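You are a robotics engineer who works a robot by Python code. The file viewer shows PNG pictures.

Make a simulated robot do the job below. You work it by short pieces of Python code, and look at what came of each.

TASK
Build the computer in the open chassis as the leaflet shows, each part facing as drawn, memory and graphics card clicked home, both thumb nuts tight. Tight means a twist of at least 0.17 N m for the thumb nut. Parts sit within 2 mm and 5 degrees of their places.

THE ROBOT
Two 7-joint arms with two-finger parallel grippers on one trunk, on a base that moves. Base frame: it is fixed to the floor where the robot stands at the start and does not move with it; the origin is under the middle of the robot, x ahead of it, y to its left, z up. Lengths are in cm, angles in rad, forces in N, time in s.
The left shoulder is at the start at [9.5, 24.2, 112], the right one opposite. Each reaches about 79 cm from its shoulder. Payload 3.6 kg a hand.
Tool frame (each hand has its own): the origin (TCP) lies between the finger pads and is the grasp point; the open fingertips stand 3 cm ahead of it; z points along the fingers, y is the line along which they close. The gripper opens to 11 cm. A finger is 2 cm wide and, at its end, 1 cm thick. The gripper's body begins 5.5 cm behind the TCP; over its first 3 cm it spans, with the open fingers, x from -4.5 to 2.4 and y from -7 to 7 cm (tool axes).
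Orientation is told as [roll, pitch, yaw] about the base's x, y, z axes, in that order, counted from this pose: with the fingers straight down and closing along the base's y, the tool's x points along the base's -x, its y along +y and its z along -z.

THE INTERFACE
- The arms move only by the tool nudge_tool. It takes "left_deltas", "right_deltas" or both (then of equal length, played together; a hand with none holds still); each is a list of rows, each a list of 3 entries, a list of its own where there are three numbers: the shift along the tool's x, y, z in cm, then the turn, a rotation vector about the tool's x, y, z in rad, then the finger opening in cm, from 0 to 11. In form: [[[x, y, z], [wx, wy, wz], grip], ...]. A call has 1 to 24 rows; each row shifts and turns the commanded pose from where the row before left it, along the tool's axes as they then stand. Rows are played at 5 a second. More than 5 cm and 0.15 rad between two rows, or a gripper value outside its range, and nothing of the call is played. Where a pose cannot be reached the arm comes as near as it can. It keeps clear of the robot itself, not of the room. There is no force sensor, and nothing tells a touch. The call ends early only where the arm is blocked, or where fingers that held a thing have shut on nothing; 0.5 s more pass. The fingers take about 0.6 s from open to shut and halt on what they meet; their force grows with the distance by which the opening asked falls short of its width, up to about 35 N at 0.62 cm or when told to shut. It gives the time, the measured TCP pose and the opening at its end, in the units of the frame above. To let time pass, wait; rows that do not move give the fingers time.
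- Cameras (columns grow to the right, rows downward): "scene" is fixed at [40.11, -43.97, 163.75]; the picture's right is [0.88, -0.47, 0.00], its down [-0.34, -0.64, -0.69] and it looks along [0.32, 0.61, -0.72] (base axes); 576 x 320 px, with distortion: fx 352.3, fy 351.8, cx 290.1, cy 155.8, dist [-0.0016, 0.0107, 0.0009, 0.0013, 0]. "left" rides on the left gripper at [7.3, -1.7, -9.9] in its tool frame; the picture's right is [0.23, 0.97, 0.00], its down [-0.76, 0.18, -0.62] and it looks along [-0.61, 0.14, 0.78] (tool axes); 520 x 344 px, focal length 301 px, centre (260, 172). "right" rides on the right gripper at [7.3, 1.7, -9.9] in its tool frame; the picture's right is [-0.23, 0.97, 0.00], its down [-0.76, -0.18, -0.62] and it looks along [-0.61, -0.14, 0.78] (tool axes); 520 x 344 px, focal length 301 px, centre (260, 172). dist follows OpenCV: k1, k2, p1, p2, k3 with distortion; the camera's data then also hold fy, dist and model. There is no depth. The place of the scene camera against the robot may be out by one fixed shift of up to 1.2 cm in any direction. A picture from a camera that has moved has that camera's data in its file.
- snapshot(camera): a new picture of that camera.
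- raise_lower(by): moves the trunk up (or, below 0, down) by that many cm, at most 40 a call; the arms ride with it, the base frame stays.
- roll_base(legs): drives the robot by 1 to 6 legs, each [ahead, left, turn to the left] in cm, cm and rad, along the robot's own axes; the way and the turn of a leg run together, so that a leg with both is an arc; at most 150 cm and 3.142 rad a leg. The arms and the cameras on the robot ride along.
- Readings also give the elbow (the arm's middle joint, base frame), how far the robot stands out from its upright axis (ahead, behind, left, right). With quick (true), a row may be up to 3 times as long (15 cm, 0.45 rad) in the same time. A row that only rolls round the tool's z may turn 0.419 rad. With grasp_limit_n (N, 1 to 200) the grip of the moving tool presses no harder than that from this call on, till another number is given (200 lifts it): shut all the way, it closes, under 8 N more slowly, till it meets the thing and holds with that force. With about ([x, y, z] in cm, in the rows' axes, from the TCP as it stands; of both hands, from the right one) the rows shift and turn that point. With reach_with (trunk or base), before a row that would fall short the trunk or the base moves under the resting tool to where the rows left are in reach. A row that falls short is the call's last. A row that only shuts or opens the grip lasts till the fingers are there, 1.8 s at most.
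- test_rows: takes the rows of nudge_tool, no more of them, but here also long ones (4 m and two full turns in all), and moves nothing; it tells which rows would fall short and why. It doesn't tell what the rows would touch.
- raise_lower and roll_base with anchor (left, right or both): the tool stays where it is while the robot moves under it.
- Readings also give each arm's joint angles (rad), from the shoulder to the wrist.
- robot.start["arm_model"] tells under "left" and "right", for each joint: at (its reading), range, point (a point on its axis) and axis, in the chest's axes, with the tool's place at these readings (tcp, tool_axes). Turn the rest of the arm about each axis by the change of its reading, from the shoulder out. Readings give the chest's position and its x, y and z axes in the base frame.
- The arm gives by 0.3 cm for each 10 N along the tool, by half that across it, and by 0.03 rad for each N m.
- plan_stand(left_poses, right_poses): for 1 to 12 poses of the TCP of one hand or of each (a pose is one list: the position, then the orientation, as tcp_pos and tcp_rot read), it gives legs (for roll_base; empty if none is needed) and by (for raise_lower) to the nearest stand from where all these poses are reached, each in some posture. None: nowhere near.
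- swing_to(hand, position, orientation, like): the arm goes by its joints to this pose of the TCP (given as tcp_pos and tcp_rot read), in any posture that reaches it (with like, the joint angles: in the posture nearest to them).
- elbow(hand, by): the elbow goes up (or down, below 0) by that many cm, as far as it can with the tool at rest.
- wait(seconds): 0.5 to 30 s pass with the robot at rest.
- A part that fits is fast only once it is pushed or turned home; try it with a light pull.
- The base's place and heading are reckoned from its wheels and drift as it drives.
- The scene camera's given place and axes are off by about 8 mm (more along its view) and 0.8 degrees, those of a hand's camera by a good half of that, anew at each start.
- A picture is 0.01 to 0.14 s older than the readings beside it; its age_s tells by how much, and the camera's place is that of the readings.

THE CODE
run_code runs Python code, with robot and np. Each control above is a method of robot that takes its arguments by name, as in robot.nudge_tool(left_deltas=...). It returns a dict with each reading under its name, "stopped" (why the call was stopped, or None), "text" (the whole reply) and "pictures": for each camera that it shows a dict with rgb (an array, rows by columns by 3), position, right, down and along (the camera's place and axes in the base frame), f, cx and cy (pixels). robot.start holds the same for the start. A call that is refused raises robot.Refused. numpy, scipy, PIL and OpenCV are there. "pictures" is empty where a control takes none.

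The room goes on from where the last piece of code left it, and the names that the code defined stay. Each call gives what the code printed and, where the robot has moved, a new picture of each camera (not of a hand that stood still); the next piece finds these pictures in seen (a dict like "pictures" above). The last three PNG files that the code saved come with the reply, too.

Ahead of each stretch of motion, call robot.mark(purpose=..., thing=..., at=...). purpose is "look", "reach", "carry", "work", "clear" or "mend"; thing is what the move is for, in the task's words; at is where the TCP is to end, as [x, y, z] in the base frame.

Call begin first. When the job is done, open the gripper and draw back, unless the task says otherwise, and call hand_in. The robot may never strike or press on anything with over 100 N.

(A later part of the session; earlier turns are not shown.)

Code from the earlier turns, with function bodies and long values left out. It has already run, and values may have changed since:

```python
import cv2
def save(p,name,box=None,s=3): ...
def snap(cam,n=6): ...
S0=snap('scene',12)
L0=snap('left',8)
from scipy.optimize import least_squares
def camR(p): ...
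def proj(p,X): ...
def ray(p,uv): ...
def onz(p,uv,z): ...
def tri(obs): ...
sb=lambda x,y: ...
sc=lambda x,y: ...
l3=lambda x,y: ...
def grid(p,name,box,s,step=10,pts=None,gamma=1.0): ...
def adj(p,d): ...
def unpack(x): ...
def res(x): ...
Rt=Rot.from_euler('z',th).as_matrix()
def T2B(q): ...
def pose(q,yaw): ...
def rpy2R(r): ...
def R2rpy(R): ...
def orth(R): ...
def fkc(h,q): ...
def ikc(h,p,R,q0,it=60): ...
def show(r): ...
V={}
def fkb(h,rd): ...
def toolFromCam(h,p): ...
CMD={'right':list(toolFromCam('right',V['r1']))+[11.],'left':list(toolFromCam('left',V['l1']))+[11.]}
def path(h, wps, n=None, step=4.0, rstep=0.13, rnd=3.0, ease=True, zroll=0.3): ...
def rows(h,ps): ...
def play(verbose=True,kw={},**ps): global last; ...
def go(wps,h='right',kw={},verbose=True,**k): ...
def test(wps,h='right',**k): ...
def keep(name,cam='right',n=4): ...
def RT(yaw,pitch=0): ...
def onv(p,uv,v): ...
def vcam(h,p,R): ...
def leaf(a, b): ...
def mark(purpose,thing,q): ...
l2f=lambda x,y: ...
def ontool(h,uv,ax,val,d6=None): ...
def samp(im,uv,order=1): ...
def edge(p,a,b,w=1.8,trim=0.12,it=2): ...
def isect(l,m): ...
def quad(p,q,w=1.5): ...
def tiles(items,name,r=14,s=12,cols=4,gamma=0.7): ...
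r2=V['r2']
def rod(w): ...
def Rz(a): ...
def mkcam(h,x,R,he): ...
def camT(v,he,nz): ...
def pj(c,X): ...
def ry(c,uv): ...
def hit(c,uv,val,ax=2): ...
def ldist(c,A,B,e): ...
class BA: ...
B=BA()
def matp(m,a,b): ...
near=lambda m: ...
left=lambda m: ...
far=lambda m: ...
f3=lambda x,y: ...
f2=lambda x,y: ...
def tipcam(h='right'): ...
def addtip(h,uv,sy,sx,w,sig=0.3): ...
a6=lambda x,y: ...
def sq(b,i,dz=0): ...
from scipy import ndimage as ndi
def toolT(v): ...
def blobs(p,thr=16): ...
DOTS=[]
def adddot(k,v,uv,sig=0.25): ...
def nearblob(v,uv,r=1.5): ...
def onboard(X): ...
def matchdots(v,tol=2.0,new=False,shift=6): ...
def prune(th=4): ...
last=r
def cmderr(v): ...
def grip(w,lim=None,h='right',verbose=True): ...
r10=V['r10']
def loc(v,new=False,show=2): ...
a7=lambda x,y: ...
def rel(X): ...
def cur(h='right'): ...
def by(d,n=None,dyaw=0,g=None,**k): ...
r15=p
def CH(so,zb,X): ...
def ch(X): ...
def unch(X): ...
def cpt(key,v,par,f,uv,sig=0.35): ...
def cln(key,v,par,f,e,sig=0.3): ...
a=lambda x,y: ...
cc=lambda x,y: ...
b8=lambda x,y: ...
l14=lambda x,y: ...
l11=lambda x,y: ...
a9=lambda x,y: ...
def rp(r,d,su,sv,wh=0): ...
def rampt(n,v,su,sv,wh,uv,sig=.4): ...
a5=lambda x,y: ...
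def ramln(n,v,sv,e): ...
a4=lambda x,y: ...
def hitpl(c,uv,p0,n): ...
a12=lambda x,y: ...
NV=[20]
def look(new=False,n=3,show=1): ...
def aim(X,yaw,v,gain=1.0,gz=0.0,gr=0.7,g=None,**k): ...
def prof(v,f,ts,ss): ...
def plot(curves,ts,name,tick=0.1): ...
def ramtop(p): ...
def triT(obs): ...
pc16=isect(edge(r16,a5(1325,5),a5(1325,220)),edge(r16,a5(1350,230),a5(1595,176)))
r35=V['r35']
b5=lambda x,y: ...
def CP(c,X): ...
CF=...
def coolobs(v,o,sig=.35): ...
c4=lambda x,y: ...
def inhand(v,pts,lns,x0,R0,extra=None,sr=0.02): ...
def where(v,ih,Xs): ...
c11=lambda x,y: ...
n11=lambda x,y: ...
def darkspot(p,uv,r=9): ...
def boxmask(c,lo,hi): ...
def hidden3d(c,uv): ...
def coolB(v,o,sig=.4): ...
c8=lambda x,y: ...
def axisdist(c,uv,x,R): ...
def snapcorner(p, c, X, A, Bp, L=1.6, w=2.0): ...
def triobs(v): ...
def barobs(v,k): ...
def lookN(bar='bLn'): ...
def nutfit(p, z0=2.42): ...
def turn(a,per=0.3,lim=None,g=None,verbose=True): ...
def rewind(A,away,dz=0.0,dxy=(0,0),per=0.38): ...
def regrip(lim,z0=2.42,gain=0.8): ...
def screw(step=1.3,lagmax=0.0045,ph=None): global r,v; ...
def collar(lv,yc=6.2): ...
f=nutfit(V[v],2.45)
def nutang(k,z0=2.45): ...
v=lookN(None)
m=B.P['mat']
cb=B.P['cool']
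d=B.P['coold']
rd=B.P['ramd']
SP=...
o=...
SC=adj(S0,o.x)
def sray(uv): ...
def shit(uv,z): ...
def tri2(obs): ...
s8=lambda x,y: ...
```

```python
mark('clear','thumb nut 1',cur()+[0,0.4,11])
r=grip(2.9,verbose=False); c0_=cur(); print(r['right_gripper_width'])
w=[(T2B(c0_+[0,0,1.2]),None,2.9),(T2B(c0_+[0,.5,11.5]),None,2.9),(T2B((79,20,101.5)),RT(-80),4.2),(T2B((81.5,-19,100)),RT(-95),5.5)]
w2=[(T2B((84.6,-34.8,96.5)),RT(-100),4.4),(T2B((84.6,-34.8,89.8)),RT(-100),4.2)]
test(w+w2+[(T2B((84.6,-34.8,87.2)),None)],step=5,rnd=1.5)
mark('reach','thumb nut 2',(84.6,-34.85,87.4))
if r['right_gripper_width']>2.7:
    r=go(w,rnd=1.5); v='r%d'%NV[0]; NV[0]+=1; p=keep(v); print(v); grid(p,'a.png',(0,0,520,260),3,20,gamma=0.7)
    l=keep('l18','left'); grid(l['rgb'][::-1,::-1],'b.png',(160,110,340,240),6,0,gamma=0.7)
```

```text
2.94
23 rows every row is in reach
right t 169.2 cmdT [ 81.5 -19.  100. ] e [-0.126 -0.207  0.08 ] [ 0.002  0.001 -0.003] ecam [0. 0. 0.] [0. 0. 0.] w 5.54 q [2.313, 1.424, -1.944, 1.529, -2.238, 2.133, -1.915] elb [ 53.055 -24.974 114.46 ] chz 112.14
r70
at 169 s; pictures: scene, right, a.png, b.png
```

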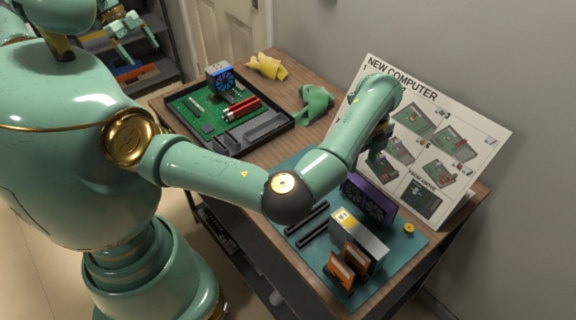

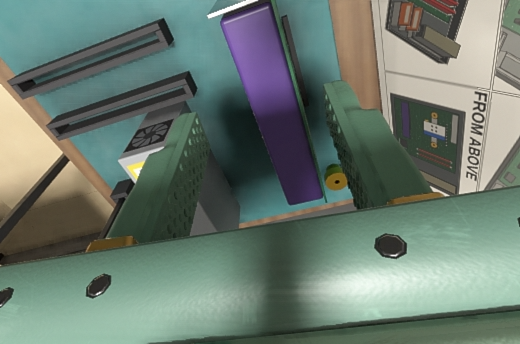

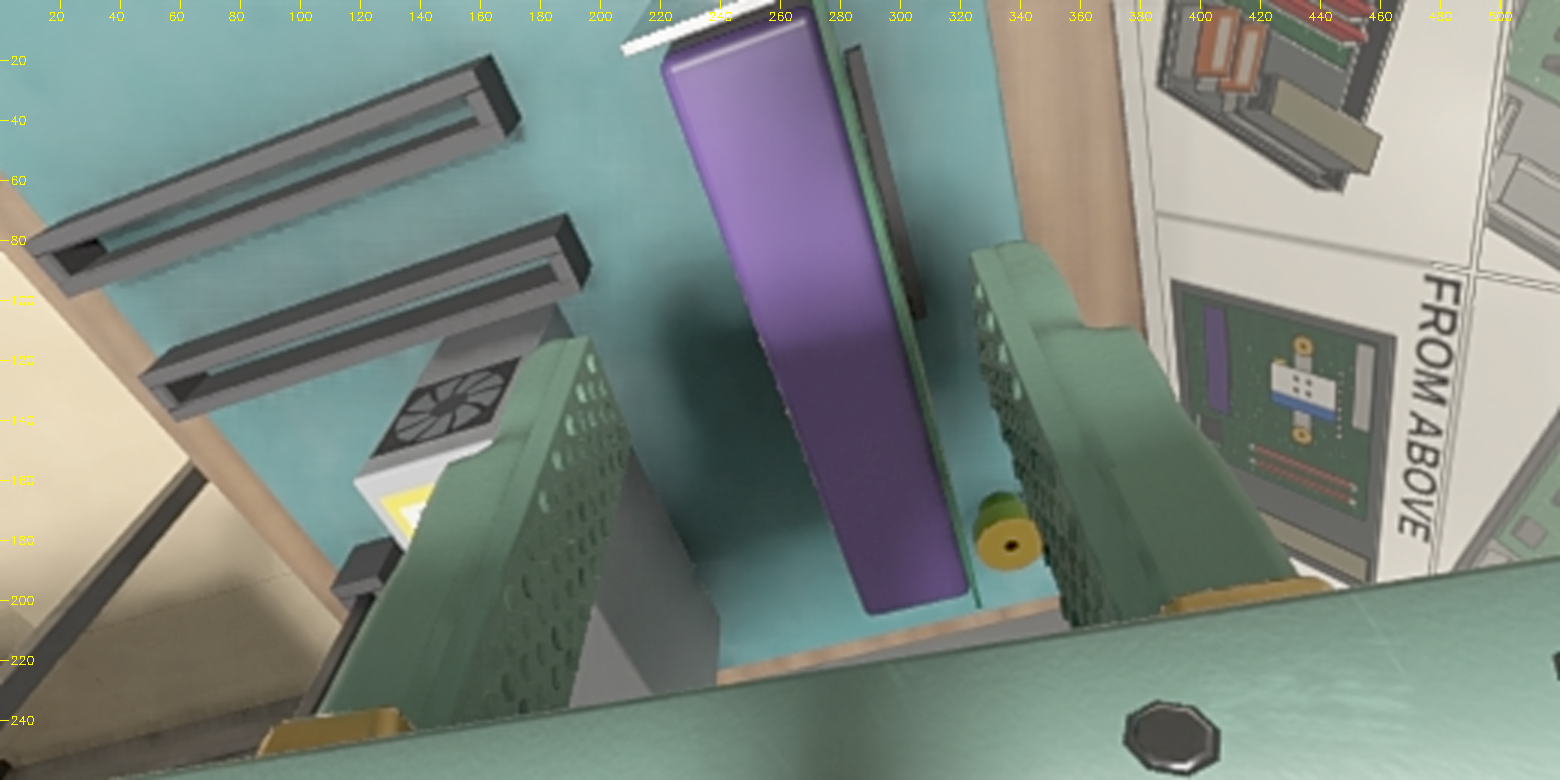

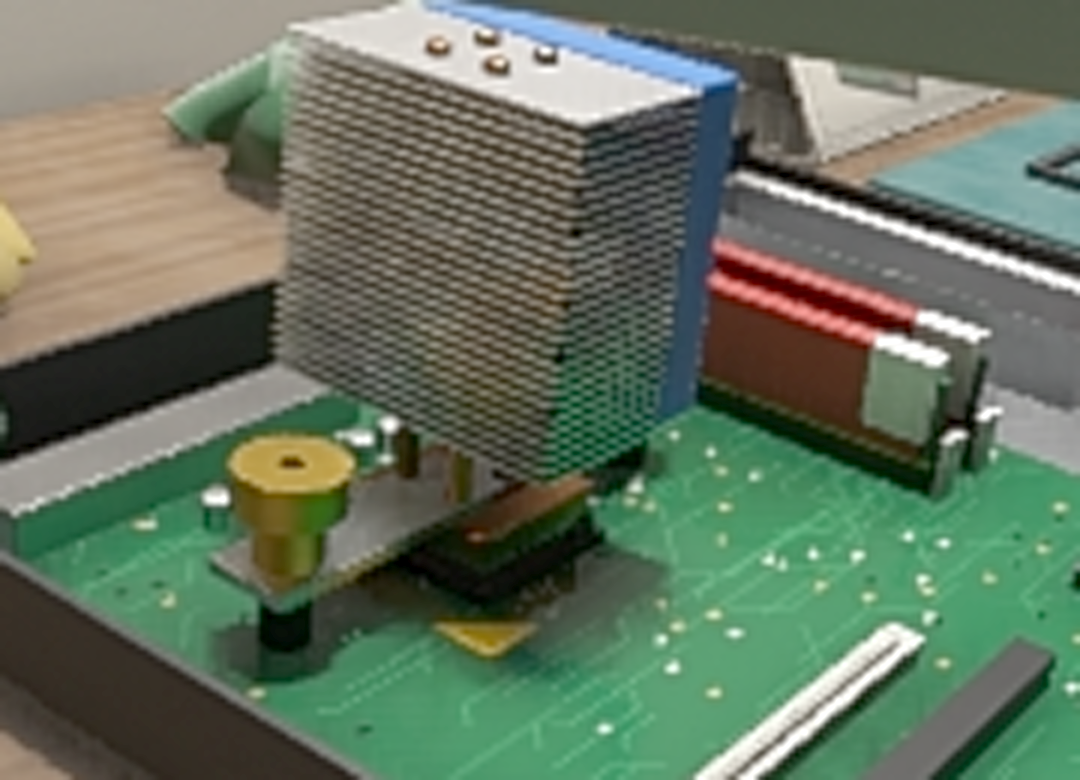

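```python
r70=V['r70']; X=hit(B.cam('r70'),darkspot(r70,l3(1010,545),4),84.93); print(X)
r=go([(T2B((X[0],X[1],96.5)),RT(-100),4.4),(T2B((X[0],X[1],89.8)),RT(-100),4.2)],rnd=1.5,step=3.5); v='r%d'%NV[0]; NV[0]+=1; p=keep(v); print(v)
z0=B.tool(v)[0][2]-84.93; print(z0,nutfit(p,z0))
grid(p,'a.png',(100,0,420,230),4,20,gamma=0.7)
```

```text
[ 84.486 -35.067  84.93 ]
right t 171.5 cmdT [ 84.486 -35.067  89.8  ] e [-0.416 -0.078  0.1  ] [-0.004 -0.    -0.007] ecam [0. 0. 0.] [0. 0. 0.] w 4.13 q [1.874, 1.255, -1.887, 0.696, -1.911, 1.735, -2.293] elb [ 58.565 -21.616 111.82 ] chz 112.15
r71
4.973561306790387 {'c': array([0.292, 0.411, 4.974]), 'r': np.float64(1.232), 'ph': np.float64(11.2), 'amp': np.float64(0.0166)}
at 171 s; pictures: scene, right, a.png
```

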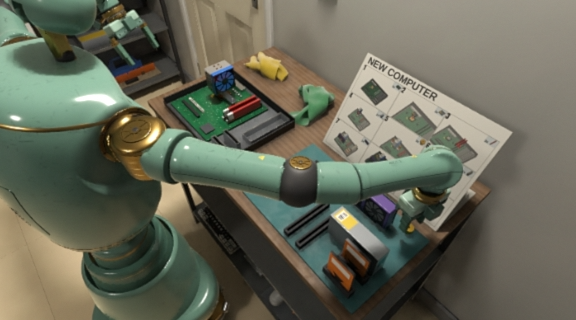

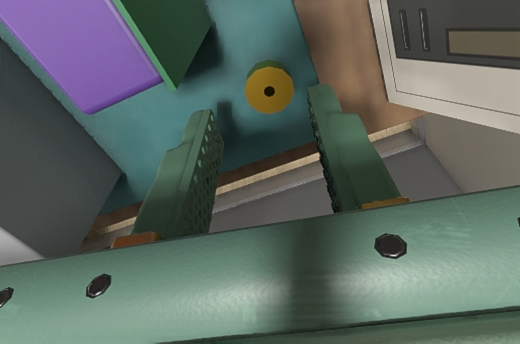

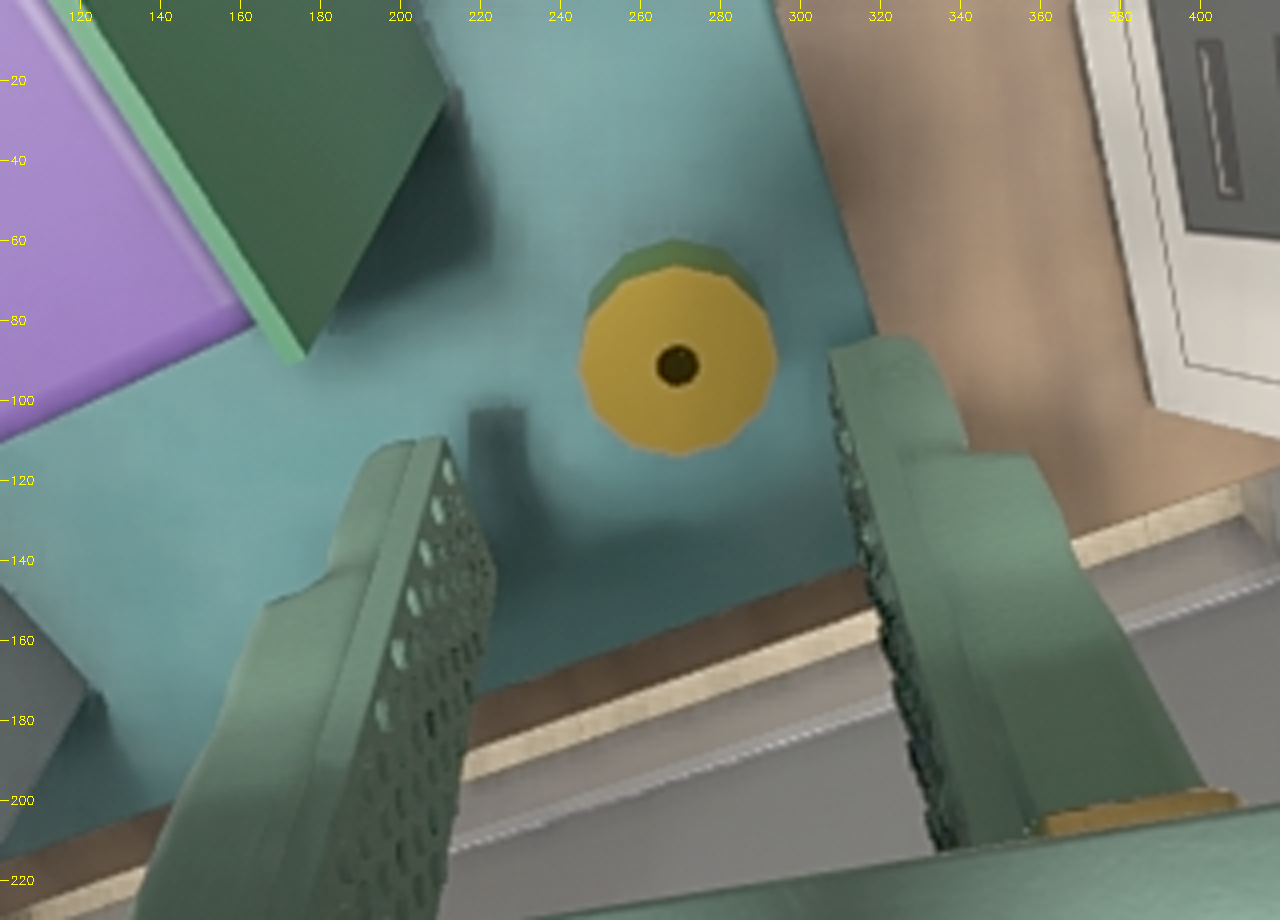

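```python
f=nutfit(V['r71'],z0); x,R=B.tool('r71'); N2=x+R@f['c']; print(N2)
dd=N2-x; dd[2]+=2.42
r=by(dd,n=3,g=3.6); p=keep('r72',n=2); NV[0]=73; z0=B.tool('r72')[0][2]-84.93; f=nutfit(p,z0); print(z0,f)
c=f['c'];R_=CMD['right'][1]
if np.hypot(c[0],c[1])<0.3:
    q=CMD['right'][0]+R_@[c[0]*.7,c[1]*.7,(z0-2.42)*.7]
    r=play(kw={'grasp_limit_n':200},right=[(q,R_,3.3),(q,R_,0)]); p=keep('r73',n=2); NV[0]=74; z0=B.tool('r73')[0][2]-84.93; print(z0,nutfit(p,z0))
```

```text
[ 84.537 -34.952  84.929]
right t 172.4 cmdT [ 84.95  -34.873  87.246] e [-0.376 -0.15   0.004] [-0.004 -0.    -0.007] ecam [0. 0. 0.] [0. 0. 0.] w 3.75 q [1.775, 1.216, -1.862, 0.637, -1.834, 1.663, -2.286] elb [ 59.552 -21.429 110.76 ] chz 112.14
2.3567373616596825 {'c': array([ 0.017, -0.031,  2.357]), 'r': np.float64(1.239), 'ph': np.float64(10.8), 'amp': np.float64(0.0148)}
right t 173.4 cmdT [ 84.93  -34.858  87.29 ] e [-0.325 -0.212 -0.01 ] [-0.004  0.002 -0.007] ecam [0. 0. 0.] [0. 0. 0.] w 2.24 q [1.773, 1.21, -1.864, 0.625, -1.833, 1.667, -2.295] elb [ 59.755 -21.133 110.86 ] chz 112.14
2.387764769669758 {'c': array([-0.004, -0.009,  2.388]), 'r': np.float64(1.239), 'ph': np.float64(9.8), 'amp': np.float64(0.0152)}
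at 173 s; pictures: scene, right
```

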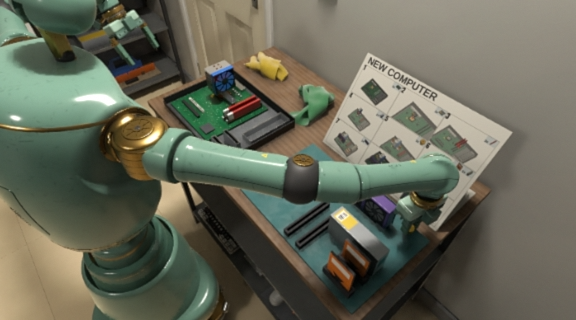

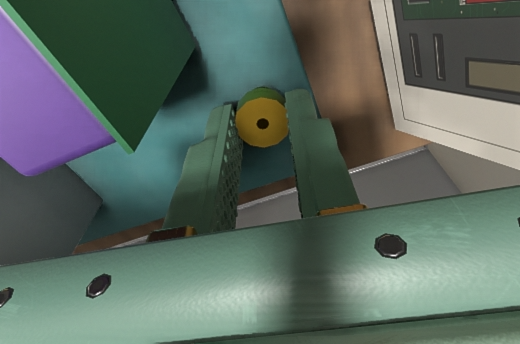

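```python
sR=ch([0,-6.2,0]); c0_=cur()
mark('carry','thumb nut 2',(sR[0],sR[1],90.45))
w=[(T2B(c0_+[-.3,0,11.5]),RT(-95)),(T2B((80,0,100)),RT(-40)),(T2B((sR[0],sR[1]-2.5,98.5)),RT(12)),(T2B((sR[0]-.08,sR[1]-.15,92.2)),RT(15))]
test(w,rnd=1.5)
r=go(w,rnd=1.5); v=lookN('bRn'); p=V[v]; print(nutfit(p,2.39))
grid(p,'a.png',(100,0,420,200),4,20,gamma=0.7,pts=pj(B.cam(v),ch([[0,-6.2,1.98]])))
```

```text
23 rows every row is in reach
right t 178.5 cmdT [77.235 34.216 92.2  ] e [-0.038 -0.098  0.   ] [-0.001 -0.001 -0.002] ecam [0. 0. 0.] [0. 0. 0.] w 2.24 q [1.955, 0.213, -1.813, 1.51, -1.887, 1.651, -2.433] elb [ 71.573   6.189 116.09 ] chz 112.1
r74 blobs 3 matched 1 shift [-0.17   0.114]
it 3 n 891 m 3386 chi2 921.4 [('ram1_l-1@r17', 3.9)]
r74 tool [77.234 34.055 92.193] rpy deg [-0.048 -0.008 14.921] err [-0.001 -0.161 -0.007] [-0.001 -0.    -0.001]
   TCP chassis [-0.084 -6.51   8.626] nut bottom [-0.042 -6.514  4.026] hole px [262.729 123.678]
{'c': array([ 0.01 , -0.009,  2.39 ]), 'r': np.float64(1.231), 'ph': np.float64(10.6), 'amp': np.float64(0.0144)}
at 178 s; pictures: scene, right, a.png
```

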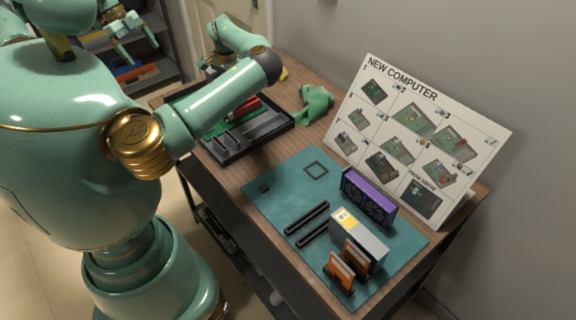

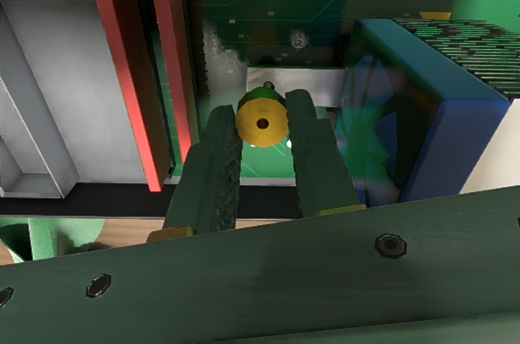

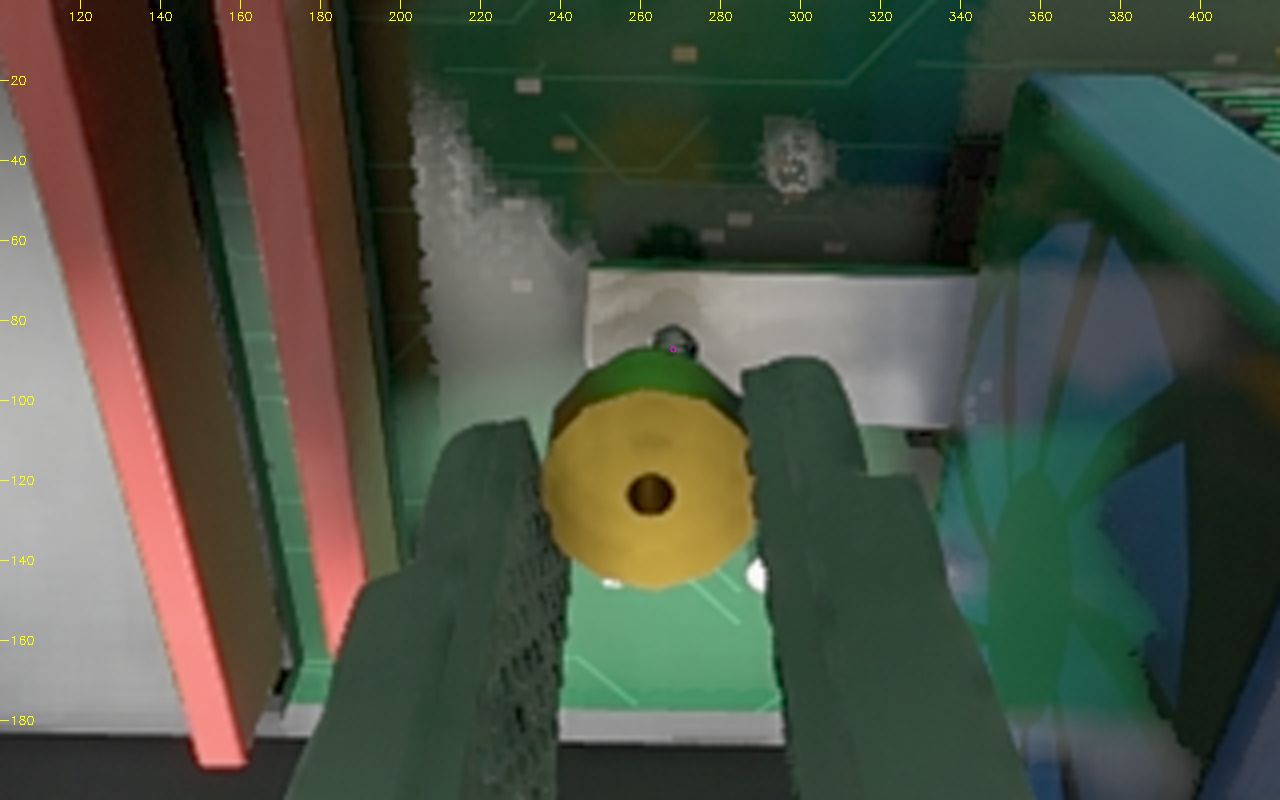

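```python
HELD=[((-1.4,-1.4,2.2),(1.4,1.4,4.8))]
def handmask(v):
    w=V[v]['rd']['right_gripper_width']/2; tc=tipcam(); M=np.zeros((344,520),np.uint8)
    for lo,hi in [((-1.1,w,-5),(1.1,w+1.75,3.3)),((-1.1,-w-1.75,-5),(1.1,-w,3.3))]+HELD:
        cv2.fillConvexPoly(M,np.int32(cv2.convexHull(np.float32(pj(tc,[[a,b,z] for a in(lo[0],hi[0]) for b in(lo[1],hi[1]) for z in(lo[2],hi[2])])))),1)
    cv2.fillConvexPoly(M,np.int32([[0,264],[520,184],[520,344],[0,344]]),1); return ndi.binary_dilation(M,iterations=4)
def guided(v,tol=3.5):
    c=B.cam(v);p=V[v];zb=B.P['zb'][0];M=handmask(v)
    g=p['flt'][...,0]*.7+p['flt'][...,1]*.3; d=ndi.gaussian_filter(g-ndi.median_filter(g,15),0.6)
    XY=np.array([B.P['d%d'%k] for k in DOTS]); cnt={}
    for k in B.B:
        if k[0]=='d' and k[1].isdigit(): cnt[k.split('@')[0]]=cnt.get(k.split('@')[0],0)+1
    out=[]
    for k,xy in zip(DOTS,XY):
        if cnt.get('d%d'%k,0)<3 or np.sort(np.linalg.norm(XY-xy,axis=1))[1]<0.42: continue
        uv=pj(c,np.r_[xy,zb]); x,y=np.int32(uv)
        if not(9<=x<511 and 9<=y<300) or M[y,x] or hidden3d(c,uv): continue
        w=d[y-9:y+10,x-9:x+10]; pk=w[6:13,6:13].max()
        if pk<10: continue
        lab,n=ndi.label(w>0.4*pk); m=lab==lab[6:13,6:13].flat[w[6:13,6:13].argmax()]
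        if m[0].any() or m[-1].any() or m[:,0].any() or m[:,-1].any() or m.sum()>75 or m.sum()<4: continue
        cy,cx=ndi.center_of_mass((w-0.35*pk)*m); q=np.array([x-9+cx+.5,y-9+cy+.5])
        if np.linalg.norm(q-uv)<tol: out.append((k,q,q-uv))
    if len(out)<2: print('guided none'); return
    s=np.median([o[2] for o in out],0); out=[o for o in out if np.linalg.norm(o[2]-s)<1.2]
    for k,q,_ in out: adddot(k,v,q,.3)
    print(v,'guided',len(out),s)
def loc(v,new=False,show=1):
    if V[v]['cam']=='right': guided(v)
    else: matchdots(v)
    B.solve(show=show,it=4)
    if prune(): B.solve(show=0,it=3)
    x,R=B.tool(v); e=cmderr(v); print(v,'tool',x,'rpy deg',np.degrees(R2rpy(R)),'err',*e); return e
def lookN(bar=None):
    v='r%d'%NV[0]; NV[0]+=1; p=keep(v,n=3)
    if bar: barobs(v,bar)
    loc(v,show=0); x,R=B.tool(v); print('   TCP chassis',unch(x),'nut bottom',unch(x+R@[0,-.01,4.58])); return v
coolB(v,{'hR':c4(675,345)},.7); loc(v); x,R=B.tool(v); nb=x+R@[0.01,-.01,4.58]; print(unch(nb))
dd=ch([0,-6.2,3.5])-nb; r=by(dd,n=3); v=lookN('bRn')
grid(V[v],'a.png',(220,50,310,160),7,10,gamma=0.7,pts=pj(B.cam(v),ch([[0,-6.2,z] for z in(2,3.26,unch(B.tool(v)[0])[2]-2.39)])))
```

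```text
r74 guided 4 [-0.217 -0.333]
it 3 n 891 m 3396 chi2 926.3 [('ram1_l-1@r17', 3.9)]
r74 tool [77.252 34.063 92.181] rpy deg [-0.038 -0.012 14.897] err [ 0.018 -0.153 -0.019] [-0.001 -0.    -0.002]
[-0.071 -6.517  4.035]
right t 179.5 cmdT [77.302 34.534 91.665] e [ 0.114  0.009 -0.075] [-0.001  0.001 -0.002] ecam [0. 0. 0.] [0. 0. 0.] w 2.24 q [1.943, 0.197, -1.817, 1.491, -1.89, 1.644, -2.435] elb [ 71.444   6.46  115.54 ] chz 112.1
r75 guided 5 [-0.051  0.221]
it 3 n 897 m 3414 chi2 932.5 []
r75 tool [77.369 34.516 91.641] rpy deg [-0.06   0.099 14.905] err [ 0.067 -0.018 -0.024] [-0.001  0.001 -0.002]
   TCP chassis [ 0.056 -6.051  8.084] nut bottom [ 0.052 -6.067  3.504]
at 179 s; pictures: scene, right, a.png
```

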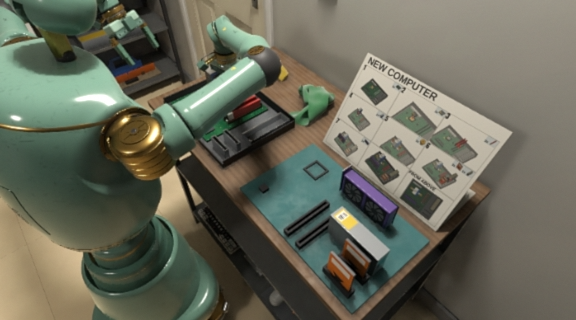

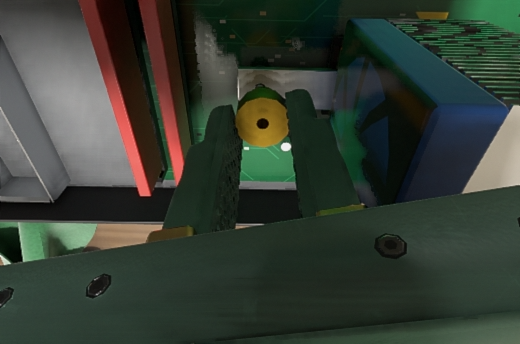

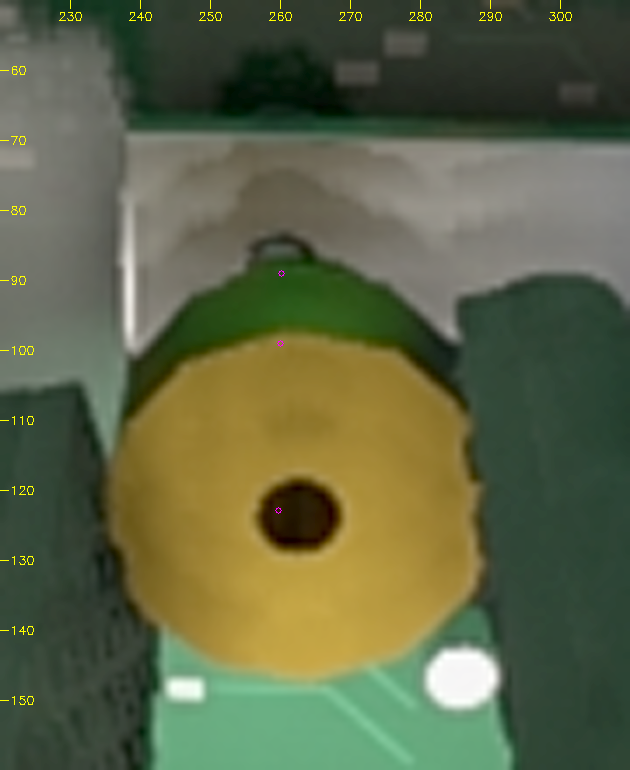

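```python
r=by([-0.025,-0.075,-0.12],n=1); v=lookN('bRn'); x,R=B.tool(v); nb=unch(x+R@[0.01,-.01,4.58]); off=nb[:2]-[0,-6.2]
if np.linalg.norm(off)<0.065:
    r=by([-off[0]*.4,-off[1]*.4,-0.6],n=3); v=lookN('bRn'); print(nutfit(V[v],2.39))
    if cmderr(v)[0][2]<0.15:
        r=by([0,0,2.05-unch(B.tool(v)[0])[2]+4.58],n=3); v=lookN('bRn'); print(nutfit(V[v],2.39))
```

```text
right t 180.0 cmdT [77.277 34.459 91.545] e [ 0.003 -0.082  0.115] [-0.001  0.001 -0.002] ecam [0. 0. 0.] [0. 0. 0.] w 2.24 q [1.941, 0.201, -1.817, 1.496, -1.892, 1.642, -2.431] elb [ 71.237   6.798 116.06 ] chz 112.1
r76 guided 5 [ 0.005 -0.157]
it 1 n 903 m 3432 chi2 941.8 []
r76 tool [77.307 34.416 91.634] rpy deg [-0.099  0.065 14.93 ] err [ 0.03  -0.043  0.089] [-0.002  0.001 -0.001]
   TCP chassis [-0.007 -6.15   8.076] nut bottom [-0.007 -6.169  3.496]
right t 180.9 cmdT [77.284 34.448 90.945] e [ 0.122  0.097 -0.085] [-0.001  0.001 -0.002] ecam [0. 0. 0.] [0. 0. 0.] w 2.24 q [1.93, 0.201, -1.822, 1.496, -1.897, 1.63, -2.426] elb [ 71.617   6.71  115.31 ] chz 112.1
r77 guided 4 [3.017 0.303]
it 3 n 909 m 3448 chi2 957.3 []
r77 tool [77.338 34.358 90.914] rpy deg [-0.121  0.077 14.918] err [ 0.054 -0.09  -0.031] [-0.002  0.001 -0.001]
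   TCP chassis [ 0.023 -6.212  7.36 ] nut bottom [ 0.022 -6.232  2.78 ]
{'c': array([ 0.017, -0.009,  2.39 ]), 'r': np.float64(1.232), 'ph': np.float64(10.3), 'amp': np.float64(0.0133)}
right t 181.8 cmdT [77.284 34.448 90.215] e [ 0.131 -0.058  0.295] [-0.002 -0.005 -0.005] ecam [0. 0. 0.] [0. 0. 0.] w 2.24 q [1.922, 0.199, -1.826, 1.497, -1.904, 1.621, -2.416] elb [ 71.588   6.665 115.03 ] chz 112.11
r78 guided 4 [-0.206  0.096]
it 3 n 915 m 3464 chi2 963.7 []
r78 tool [77.31  34.378 90.497] rpy deg [-0.114 -0.191 14.786] err [ 0.026 -0.07   0.282] [-0.001 -0.004 -0.004]
   TCP chassis [-0.006 -6.192  6.943] nut bottom [ 0.014 -6.206  2.363]
{'c': array([ 0.014, -0.011,  2.39 ]), 'r': np.float64(1.234), 'ph': np.float64(9.6), 'amp': np.float64(0.0131)}
at 182 s; pictures: scene, right
```

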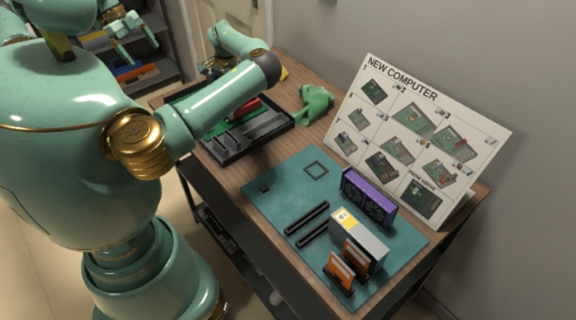

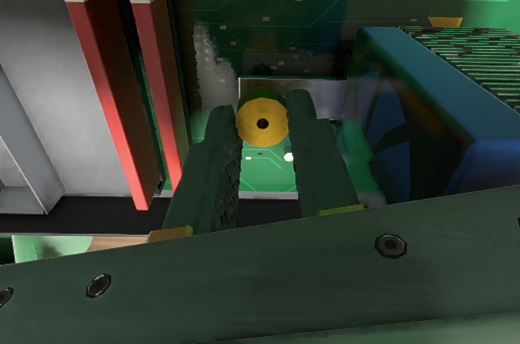

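```python
mark('work','thumb nut 2',cur())
r=turn(np.radians(315),lim=20); v=lookN(None); print(nutfit(V[v],2.39))
for A in (343,):
    print(robot.test_rows(right_deltas=[[[0,0,0],[0,0,-float(np.radians(A))/16],2.9]]*16)['text'])
```

```text
right t 186.1 cmdT [77.284 34.448 90.215] e [0.067 0.027 0.235] [ 0.001 -0.001 -0.002] ecam [0. 0. 0.] [0. 0. 0.] w 2.24 q [1.545, 0.202, -1.318, 1.499, -2.588, 2.178, 2.78] elb [ 71.024   6.3   105.18 ] chz 112.09
r79 guided 15 [1.252 1.034]
it 1 n 921 m 3500 chi2 970.8 []
r79 tool [77.311 34.373 90.389] rpy deg [-0.03  -0.09  59.971] err [ 0.028 -0.074  0.175] [ 0.001 -0.001 -0.001]
   TCP chassis [-0.003 -6.197  6.835] nut bottom [ 0.011 -6.197  2.255]
{'c': array([-0.009,  0.   ,  2.39 ]), 'r': np.float64(1.23), 'ph': np.float64(7.1), 'amp': np.float64(0.0139)}
every row is in reach
at 186 s; pictures: scene, right
```

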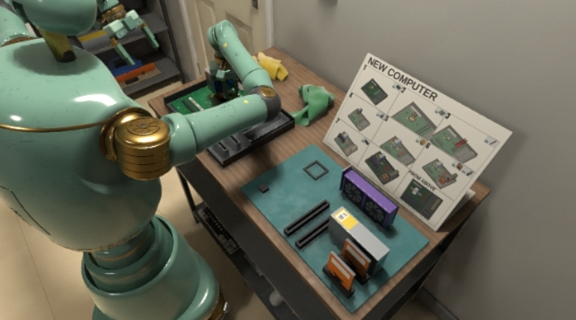

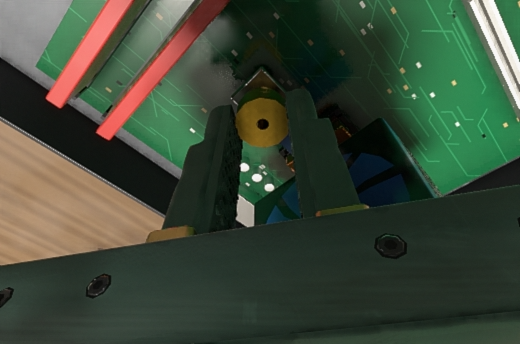

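```python
def nuttop(v,yc=-6.2):
    c=B.cam(v); uv=darkspot(V[v],(263,125),11); A=ch([0,yc,0]); d=ry(c,uv); t=(A-c[0])[:2]@d[:2]/(d[:2]@d[:2]); return round(unch(c[0]+t*d)[2],3)
print('top',nuttop('r78'),nuttop('r79'))
zn=4.47
for i in range(2):
    r=rewind(np.radians(345),-0.45,dz=0.0,dxy=(0,-0.05 if i==0 else 0))
    if r['stopped']: break
    z0=last['right_tcp_pos'][2]-B.P['zb'][0]-zn
    r=regrip(20,z0,0.5)
    if r is None or r['stopped']: break
    print(nutfit(keep('tmp',n=2),z0))
    r=turn(np.radians(345)); v=lookN(None); print(nutfit(V[v],z0),'top',nuttop(v)); zn-=0.08
    if r['stopped']: break
```

```text
top 4.539 4.468
right t 191.5 cmdT [77.284 34.398 90.215] e [-0.002 -0.011 -0.065] [ 0.001  0.003 -0.007] ecam [0. 0. 0.] [0. 0. 0.] w 2.94 q [1.99, 0.18, -1.929, 1.499, -1.777, 1.511, -2.909] elb [ 71.017   7.22  117.19 ] chz 112.08
before {'c': array([-0.035,  0.019,  2.125]), 'r': np.float64(1.237), 'ph': np.float64(22.9), 'amp': np.float64(0.0139)}
right t 192.5 cmdT [77.284 34.398 90.215] e [ 0.002  0.008 -0.015] [ 0.     0.    -0.004] ecam [0. 0. 0.] [0. 0. 0.] w 2.4 q [1.991, 0.18, -1.927, 1.497, -1.775, 1.513, -2.913] elb [ 71.067   6.761 116.85 ] chz 112.09
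{'c': array([0.02 , 0.006, 2.125]), 'r': np.float64(1.227), 'ph': np.float64(22.7), 'amp': np.float64(0.0125)}
right t 197.3 cmdT [77.284 34.398 90.215] e [ 0.035 -0.08  -0.005] [-0.002 -0.003 -0.01 ] ecam [0. 0. 0.] [0. 0. 0.] w 2.39 q [1.543, 0.202, -1.323, 1.499, -2.588, 2.175, 2.793] elb [ 70.628   6.309 104.96 ] chz 112.09
r80 guided 16 [-0.413  0.88 ]
it 3 n 927 m 3538 chi2 975.9 []
r80 tool [77.283 34.343 90.176] rpy deg [-0.143  0.033 59.54 ] err [-0.001 -0.054 -0.039] [-0.002 -0.002 -0.008]
   TCP chassis [-0.032 -6.227  6.622] nut bottom [-0.015 -6.24   2.042]
{'c': array([0.021, 0.006, 2.125]), 'r': np.float64(1.224), 'ph': np.float64(22.8), 'amp': np.float64(0.013)} top 4.385
right t 202.5 cmdT [77.284 34.398 90.215] e [-0.107 -0.174 -0.025] [ 0.001 -0.    -0.006] ecam [0. 0. 0.] [0. 0. 0.] w 2.91 q [1.995, 0.183, -1.93, 1.508, -1.775, 1.506, -2.902] elb [ 71.177   7.004 117.35 ] chz 112.06
before {'c': array([-0.122,  0.018,  2.246]), 'r': np.float64(1.236), 'ph': np.float64(7.7), 'amp': np.float64(0.0168)}
right t 203.4 cmdT [77.321 34.447 90.215] e [-0.126 -0.186  0.015] [ 0.004  0.001 -0.009] ecam [0. 0. 0.] [0. 0. 0.] w 2.39 q [1.995, 0.18, -1.93, 1.501, -1.773, 1.51, -2.906] elb [ 71.065   7.006 117.46 ] chz 112.06
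{'c': array([-0.05 ,  0.006,  2.246]), 'r': np.float64(1.227), 'ph': np.float64(7.9), 'amp': np.float64(0.0159)}
right t 208.4 cmdT [77.321 34.447 90.215] e [-0.08  -0.012  0.055] [-0.005 -0.002 -0.009] ecam [0. 0. 0.] [0. 0. 0.] w 2.38 q [1.545, 0.201, -1.323, 1.499, -2.59, 2.176, 2.791] elb [ 70.686   6.297 105.24 ] chz 112.08
r81 guided 15 [ 0.551 -0.281]
it 3 n 933 m 3574 chi2 979.2 []
r81 tool [77.278 34.353 90.211] rpy deg [-0.197  0.125 59.501] err [-0.042 -0.094 -0.004] [-0.004 -0.002 -0.009]
   TCP chassis [-0.036 -6.217  6.657] nut bottom [-0.02  -6.239  2.077]
{'c': array([0.008, 0.011, 2.246]), 'r': np.float64(1.223), 'ph': np.float64(3.4), 'amp': np.float64(0.0173)} top 4.321
at 208 s; pictures: scene
```

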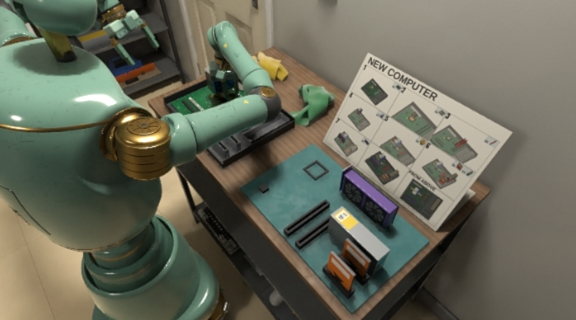

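```python
r=rewind(np.radians(347),-0.45)
z0=last['right_tcp_pos'][2]-B.P['zb'][0]-4.32
r=regrip(20,z0,0.5)
r=turn(np.radians(347)); v=lookN(None); print(nutfit(V[v],z0),'top',nuttop(v))
if not r['stopped']:
    r=rewind(np.radians(317),-0.45,dz=-0.05)
    z0=last['right_tcp_pos'][2]-B.P['zb'][0]-4.24
    r=regrip(200,z0,0.5); print(nutfit(keep('tmp',n=2),z0))
    r=turn(np.radians(215)); v=lookN(None); print(nutfit(V[v],z0),'top',nuttop(v))
```

```text
right t 213.9 cmdT [77.321 34.447 90.215] e [0.026 0.008 0.035] [-0.001  0.001 -0.008] ecam [0. 0. 0.] [0. 0. 0.] w 2.93 q [1.991, 0.176, -1.93, 1.497, -1.773, 1.51, -2.941] elb [ 71.386   7.176 117.38 ] chz 112.07
before {'c': array([-0.038, -0.128,  2.376]), 'r': np.float64(1.247), 'ph': np.float64(20.0), 'amp': np.float64(0.0129)}
right t 214.9 cmdT [77.38  34.417 90.215] e [-0.053 -0.01   0.015] [-0.001  0.001 -0.008] ecam [0. 0. 0.] [0. 0. 0.] w 2.25 q [1.993, 0.178, -1.93, 1.496, -1.772, 1.511, -2.946] elb [ 71.354   7.121 116.99 ] chz 112.07
right t 219.7 cmdT [77.38  34.417 90.215] e [-0.028 -0.086  0.035] [-0.     0.004 -0.014] ecam [0. 0. 0.] [0. 0. 0.] w 2.25 q [1.553, 0.204, -1.335, 1.492, -2.562, 2.155, 2.803] elb [ 71.223   6.525 105.46 ] chz 112.11
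r82 guided 16 [-1.161  0.492]
it 3 n 939 m 3612 chi2 990.1 []
r82 tool [77.325 34.376 90.178] rpy deg [ 0.134  0.113 59.432] err [-0.056 -0.042 -0.036] [-0.001  0.003 -0.01 ]
   TCP chassis [ 0.009 -6.194  6.625] nut bottom [ 0.004 -6.201  2.045]
{'c': array([ 0.016, -0.002,  2.376]), 'r': np.float64(1.234), 'ph': np.float64(20.9), 'amp': np.float64(0.0142)} top 4.229
right t 225.1 cmdT [77.38  34.417 90.165] e [ 0.045  0.022 -0.055] [ 0.     0.003 -0.007] ecam [0. 0. 0.] [0. 0. 0.] w 2.95 q [1.969, 0.185, -1.901, 1.496, -1.812, 1.539, -2.428] elb [ 71.12    6.873 116.37 ] chz 112.08
before {'c': array([0.006, 0.05 , 2.317]), 'r': np.float64(1.24), 'ph': np.float64(7.8), 'amp': np.float64(0.0138)}
right t 225.7 cmdT [77.37  34.44  90.165] e [ 0.033  0.044 -0.035] [ 0.     0.003 -0.007] ecam [0. 0. 0.] [0. 0. 0.] w 2.21 q [1.969, 0.183, -1.901, 1.496, -1.812, 1.541, -2.428] elb [ 71.278   6.799 116.51 ] chz 112.08
{'c': array([ 0.01 , -0.004,  2.317]), 'r': np.float64(1.231), 'ph': np.float64(7.8), 'amp': np.float64(0.013)}
right t 228.9 cmdT [77.37  34.44  90.165] e [ 0.051  0.03  -0.015] [ 0.001 -0.001 -0.001] ecam [0. 0. 0.] [0. 0. 0.] w 2.38 q [1.73, 0.225, -1.576, 1.496, -2.224, 1.88, 1.192] elb [ 71.524   5.647 110.14 ] chz 112.1
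r83 guided 6 [-0.253  0.318]
it 3 n 945 m 3630 chi2 992.3 []
r83 tool [77.342 34.357 90.168] rpy deg [ -0.003   0.039 161.913] err [-0.028 -0.084  0.003] [-0.    -0.001 -0.002]
   TCP chassis [ 0.026 -6.214  6.615] nut bottom [ 0.033 -6.205  2.035]
{'c': array([0.024, 0.004, 2.317]), 'r': np.float64(1.22), 'ph': np.float64(25.3), 'amp': np.float64(0.0152)} top 4.2
at 229 s; pictures: scene, right
```

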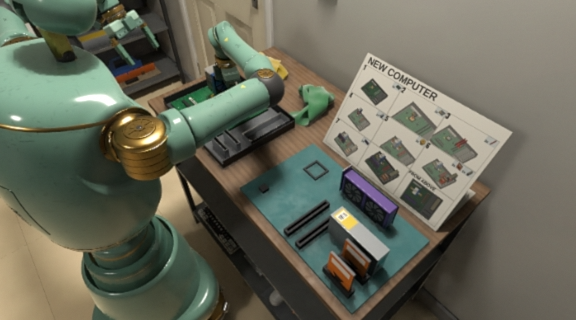

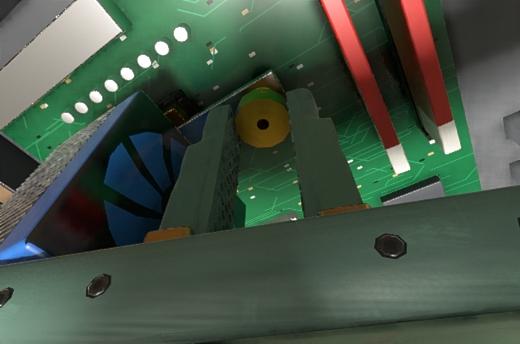

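```python
a0=nutang('r83',2.4)
r=turn(0.12,per=0.07); v=lookN(None); print(nutfit(V[v],2.4),'nut angle',a0,nutang(v,2.4),'lag',cmderr(v)[1][2],'top',nuttop(v),'nut1 top',nuttop('r69',6.2),nuttop('r68',6.2))
for n,q in [('d1 L',(170,815)),('d1 R',(362,997)),('d2 L',(294,711)),('d2 R',(483,890))]: print(n,shit(s8(*q),92.8))
for n,q in [('h1 NL top',(103,945)),('h1 NR top',(308,1160)),('h1 NR foot',(305,1187))]: print(n,shit(s8(*q),84.8),shit(s8(*q),82.8))
grid(r15,'a.png',(380,0,520,190),6,20,gamma=.6)
grid(r10,'b.png',(150,100,330,220),7,20,gamma=.6)
grid(L0,'c.png',(270,85,370,235),7,20,gamma=.7)
```

```text
right t 229.5 cmdT [77.37  34.44  90.165] e [ 0.029 -0.18  -0.005] [-0.004  0.004 -0.004] ecam [0. 0. 0.] [0. 0. 0.] w 2.36 q [1.721, 0.223, -1.564, 1.491, -2.239, 1.897, 1.302] elb [ 71.541   6.032 109.63 ] chz 112.1
r84 guided 10 [ 0.317 -0.285]
it 2 n 951 m 3656 chi2 997.1 []
r84 tool [77.419 34.33  90.167] rpy deg [  0.227  -0.072 154.921] err [ 0.049 -0.111  0.002] [-0.003  0.003 -0.004]
   TCP chassis [ 0.104 -6.242  6.614] nut bottom [ 0.095 -6.247  2.034]
{'c': array([-0.074, -0.02 ,  2.4  ]), 'r': np.float64(1.233), 'ph': np.float64(18.7), 'amp': np.float64(0.0147)} nut angle 13.3 13.8 lag -0.0035432737859200088 top 4.161 nut1 top 4.218 4.203
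d1 L [ 61.539 -29.748  92.8  ]
d1 R [ 61.846 -36.498  92.8  ]
d2 L [ 66.334 -29.674  92.8  ]
d2 R [ 66.432 -36.497  92.8  ]
h1 NL top [ 60.552 -29.008  84.8  ] [ 61.275 -28.441  82.8  ]
h1 NR top [ 60.696 -37.084  84.8  ] [ 61.423 -36.723  82.8  ]
h1 NR foot [ 60.107 -37.545  84.8  ] [ 60.818 -37.196  82.8  ]
at 230 s; pictures: scene, right, a.png, b.png, c.png
```

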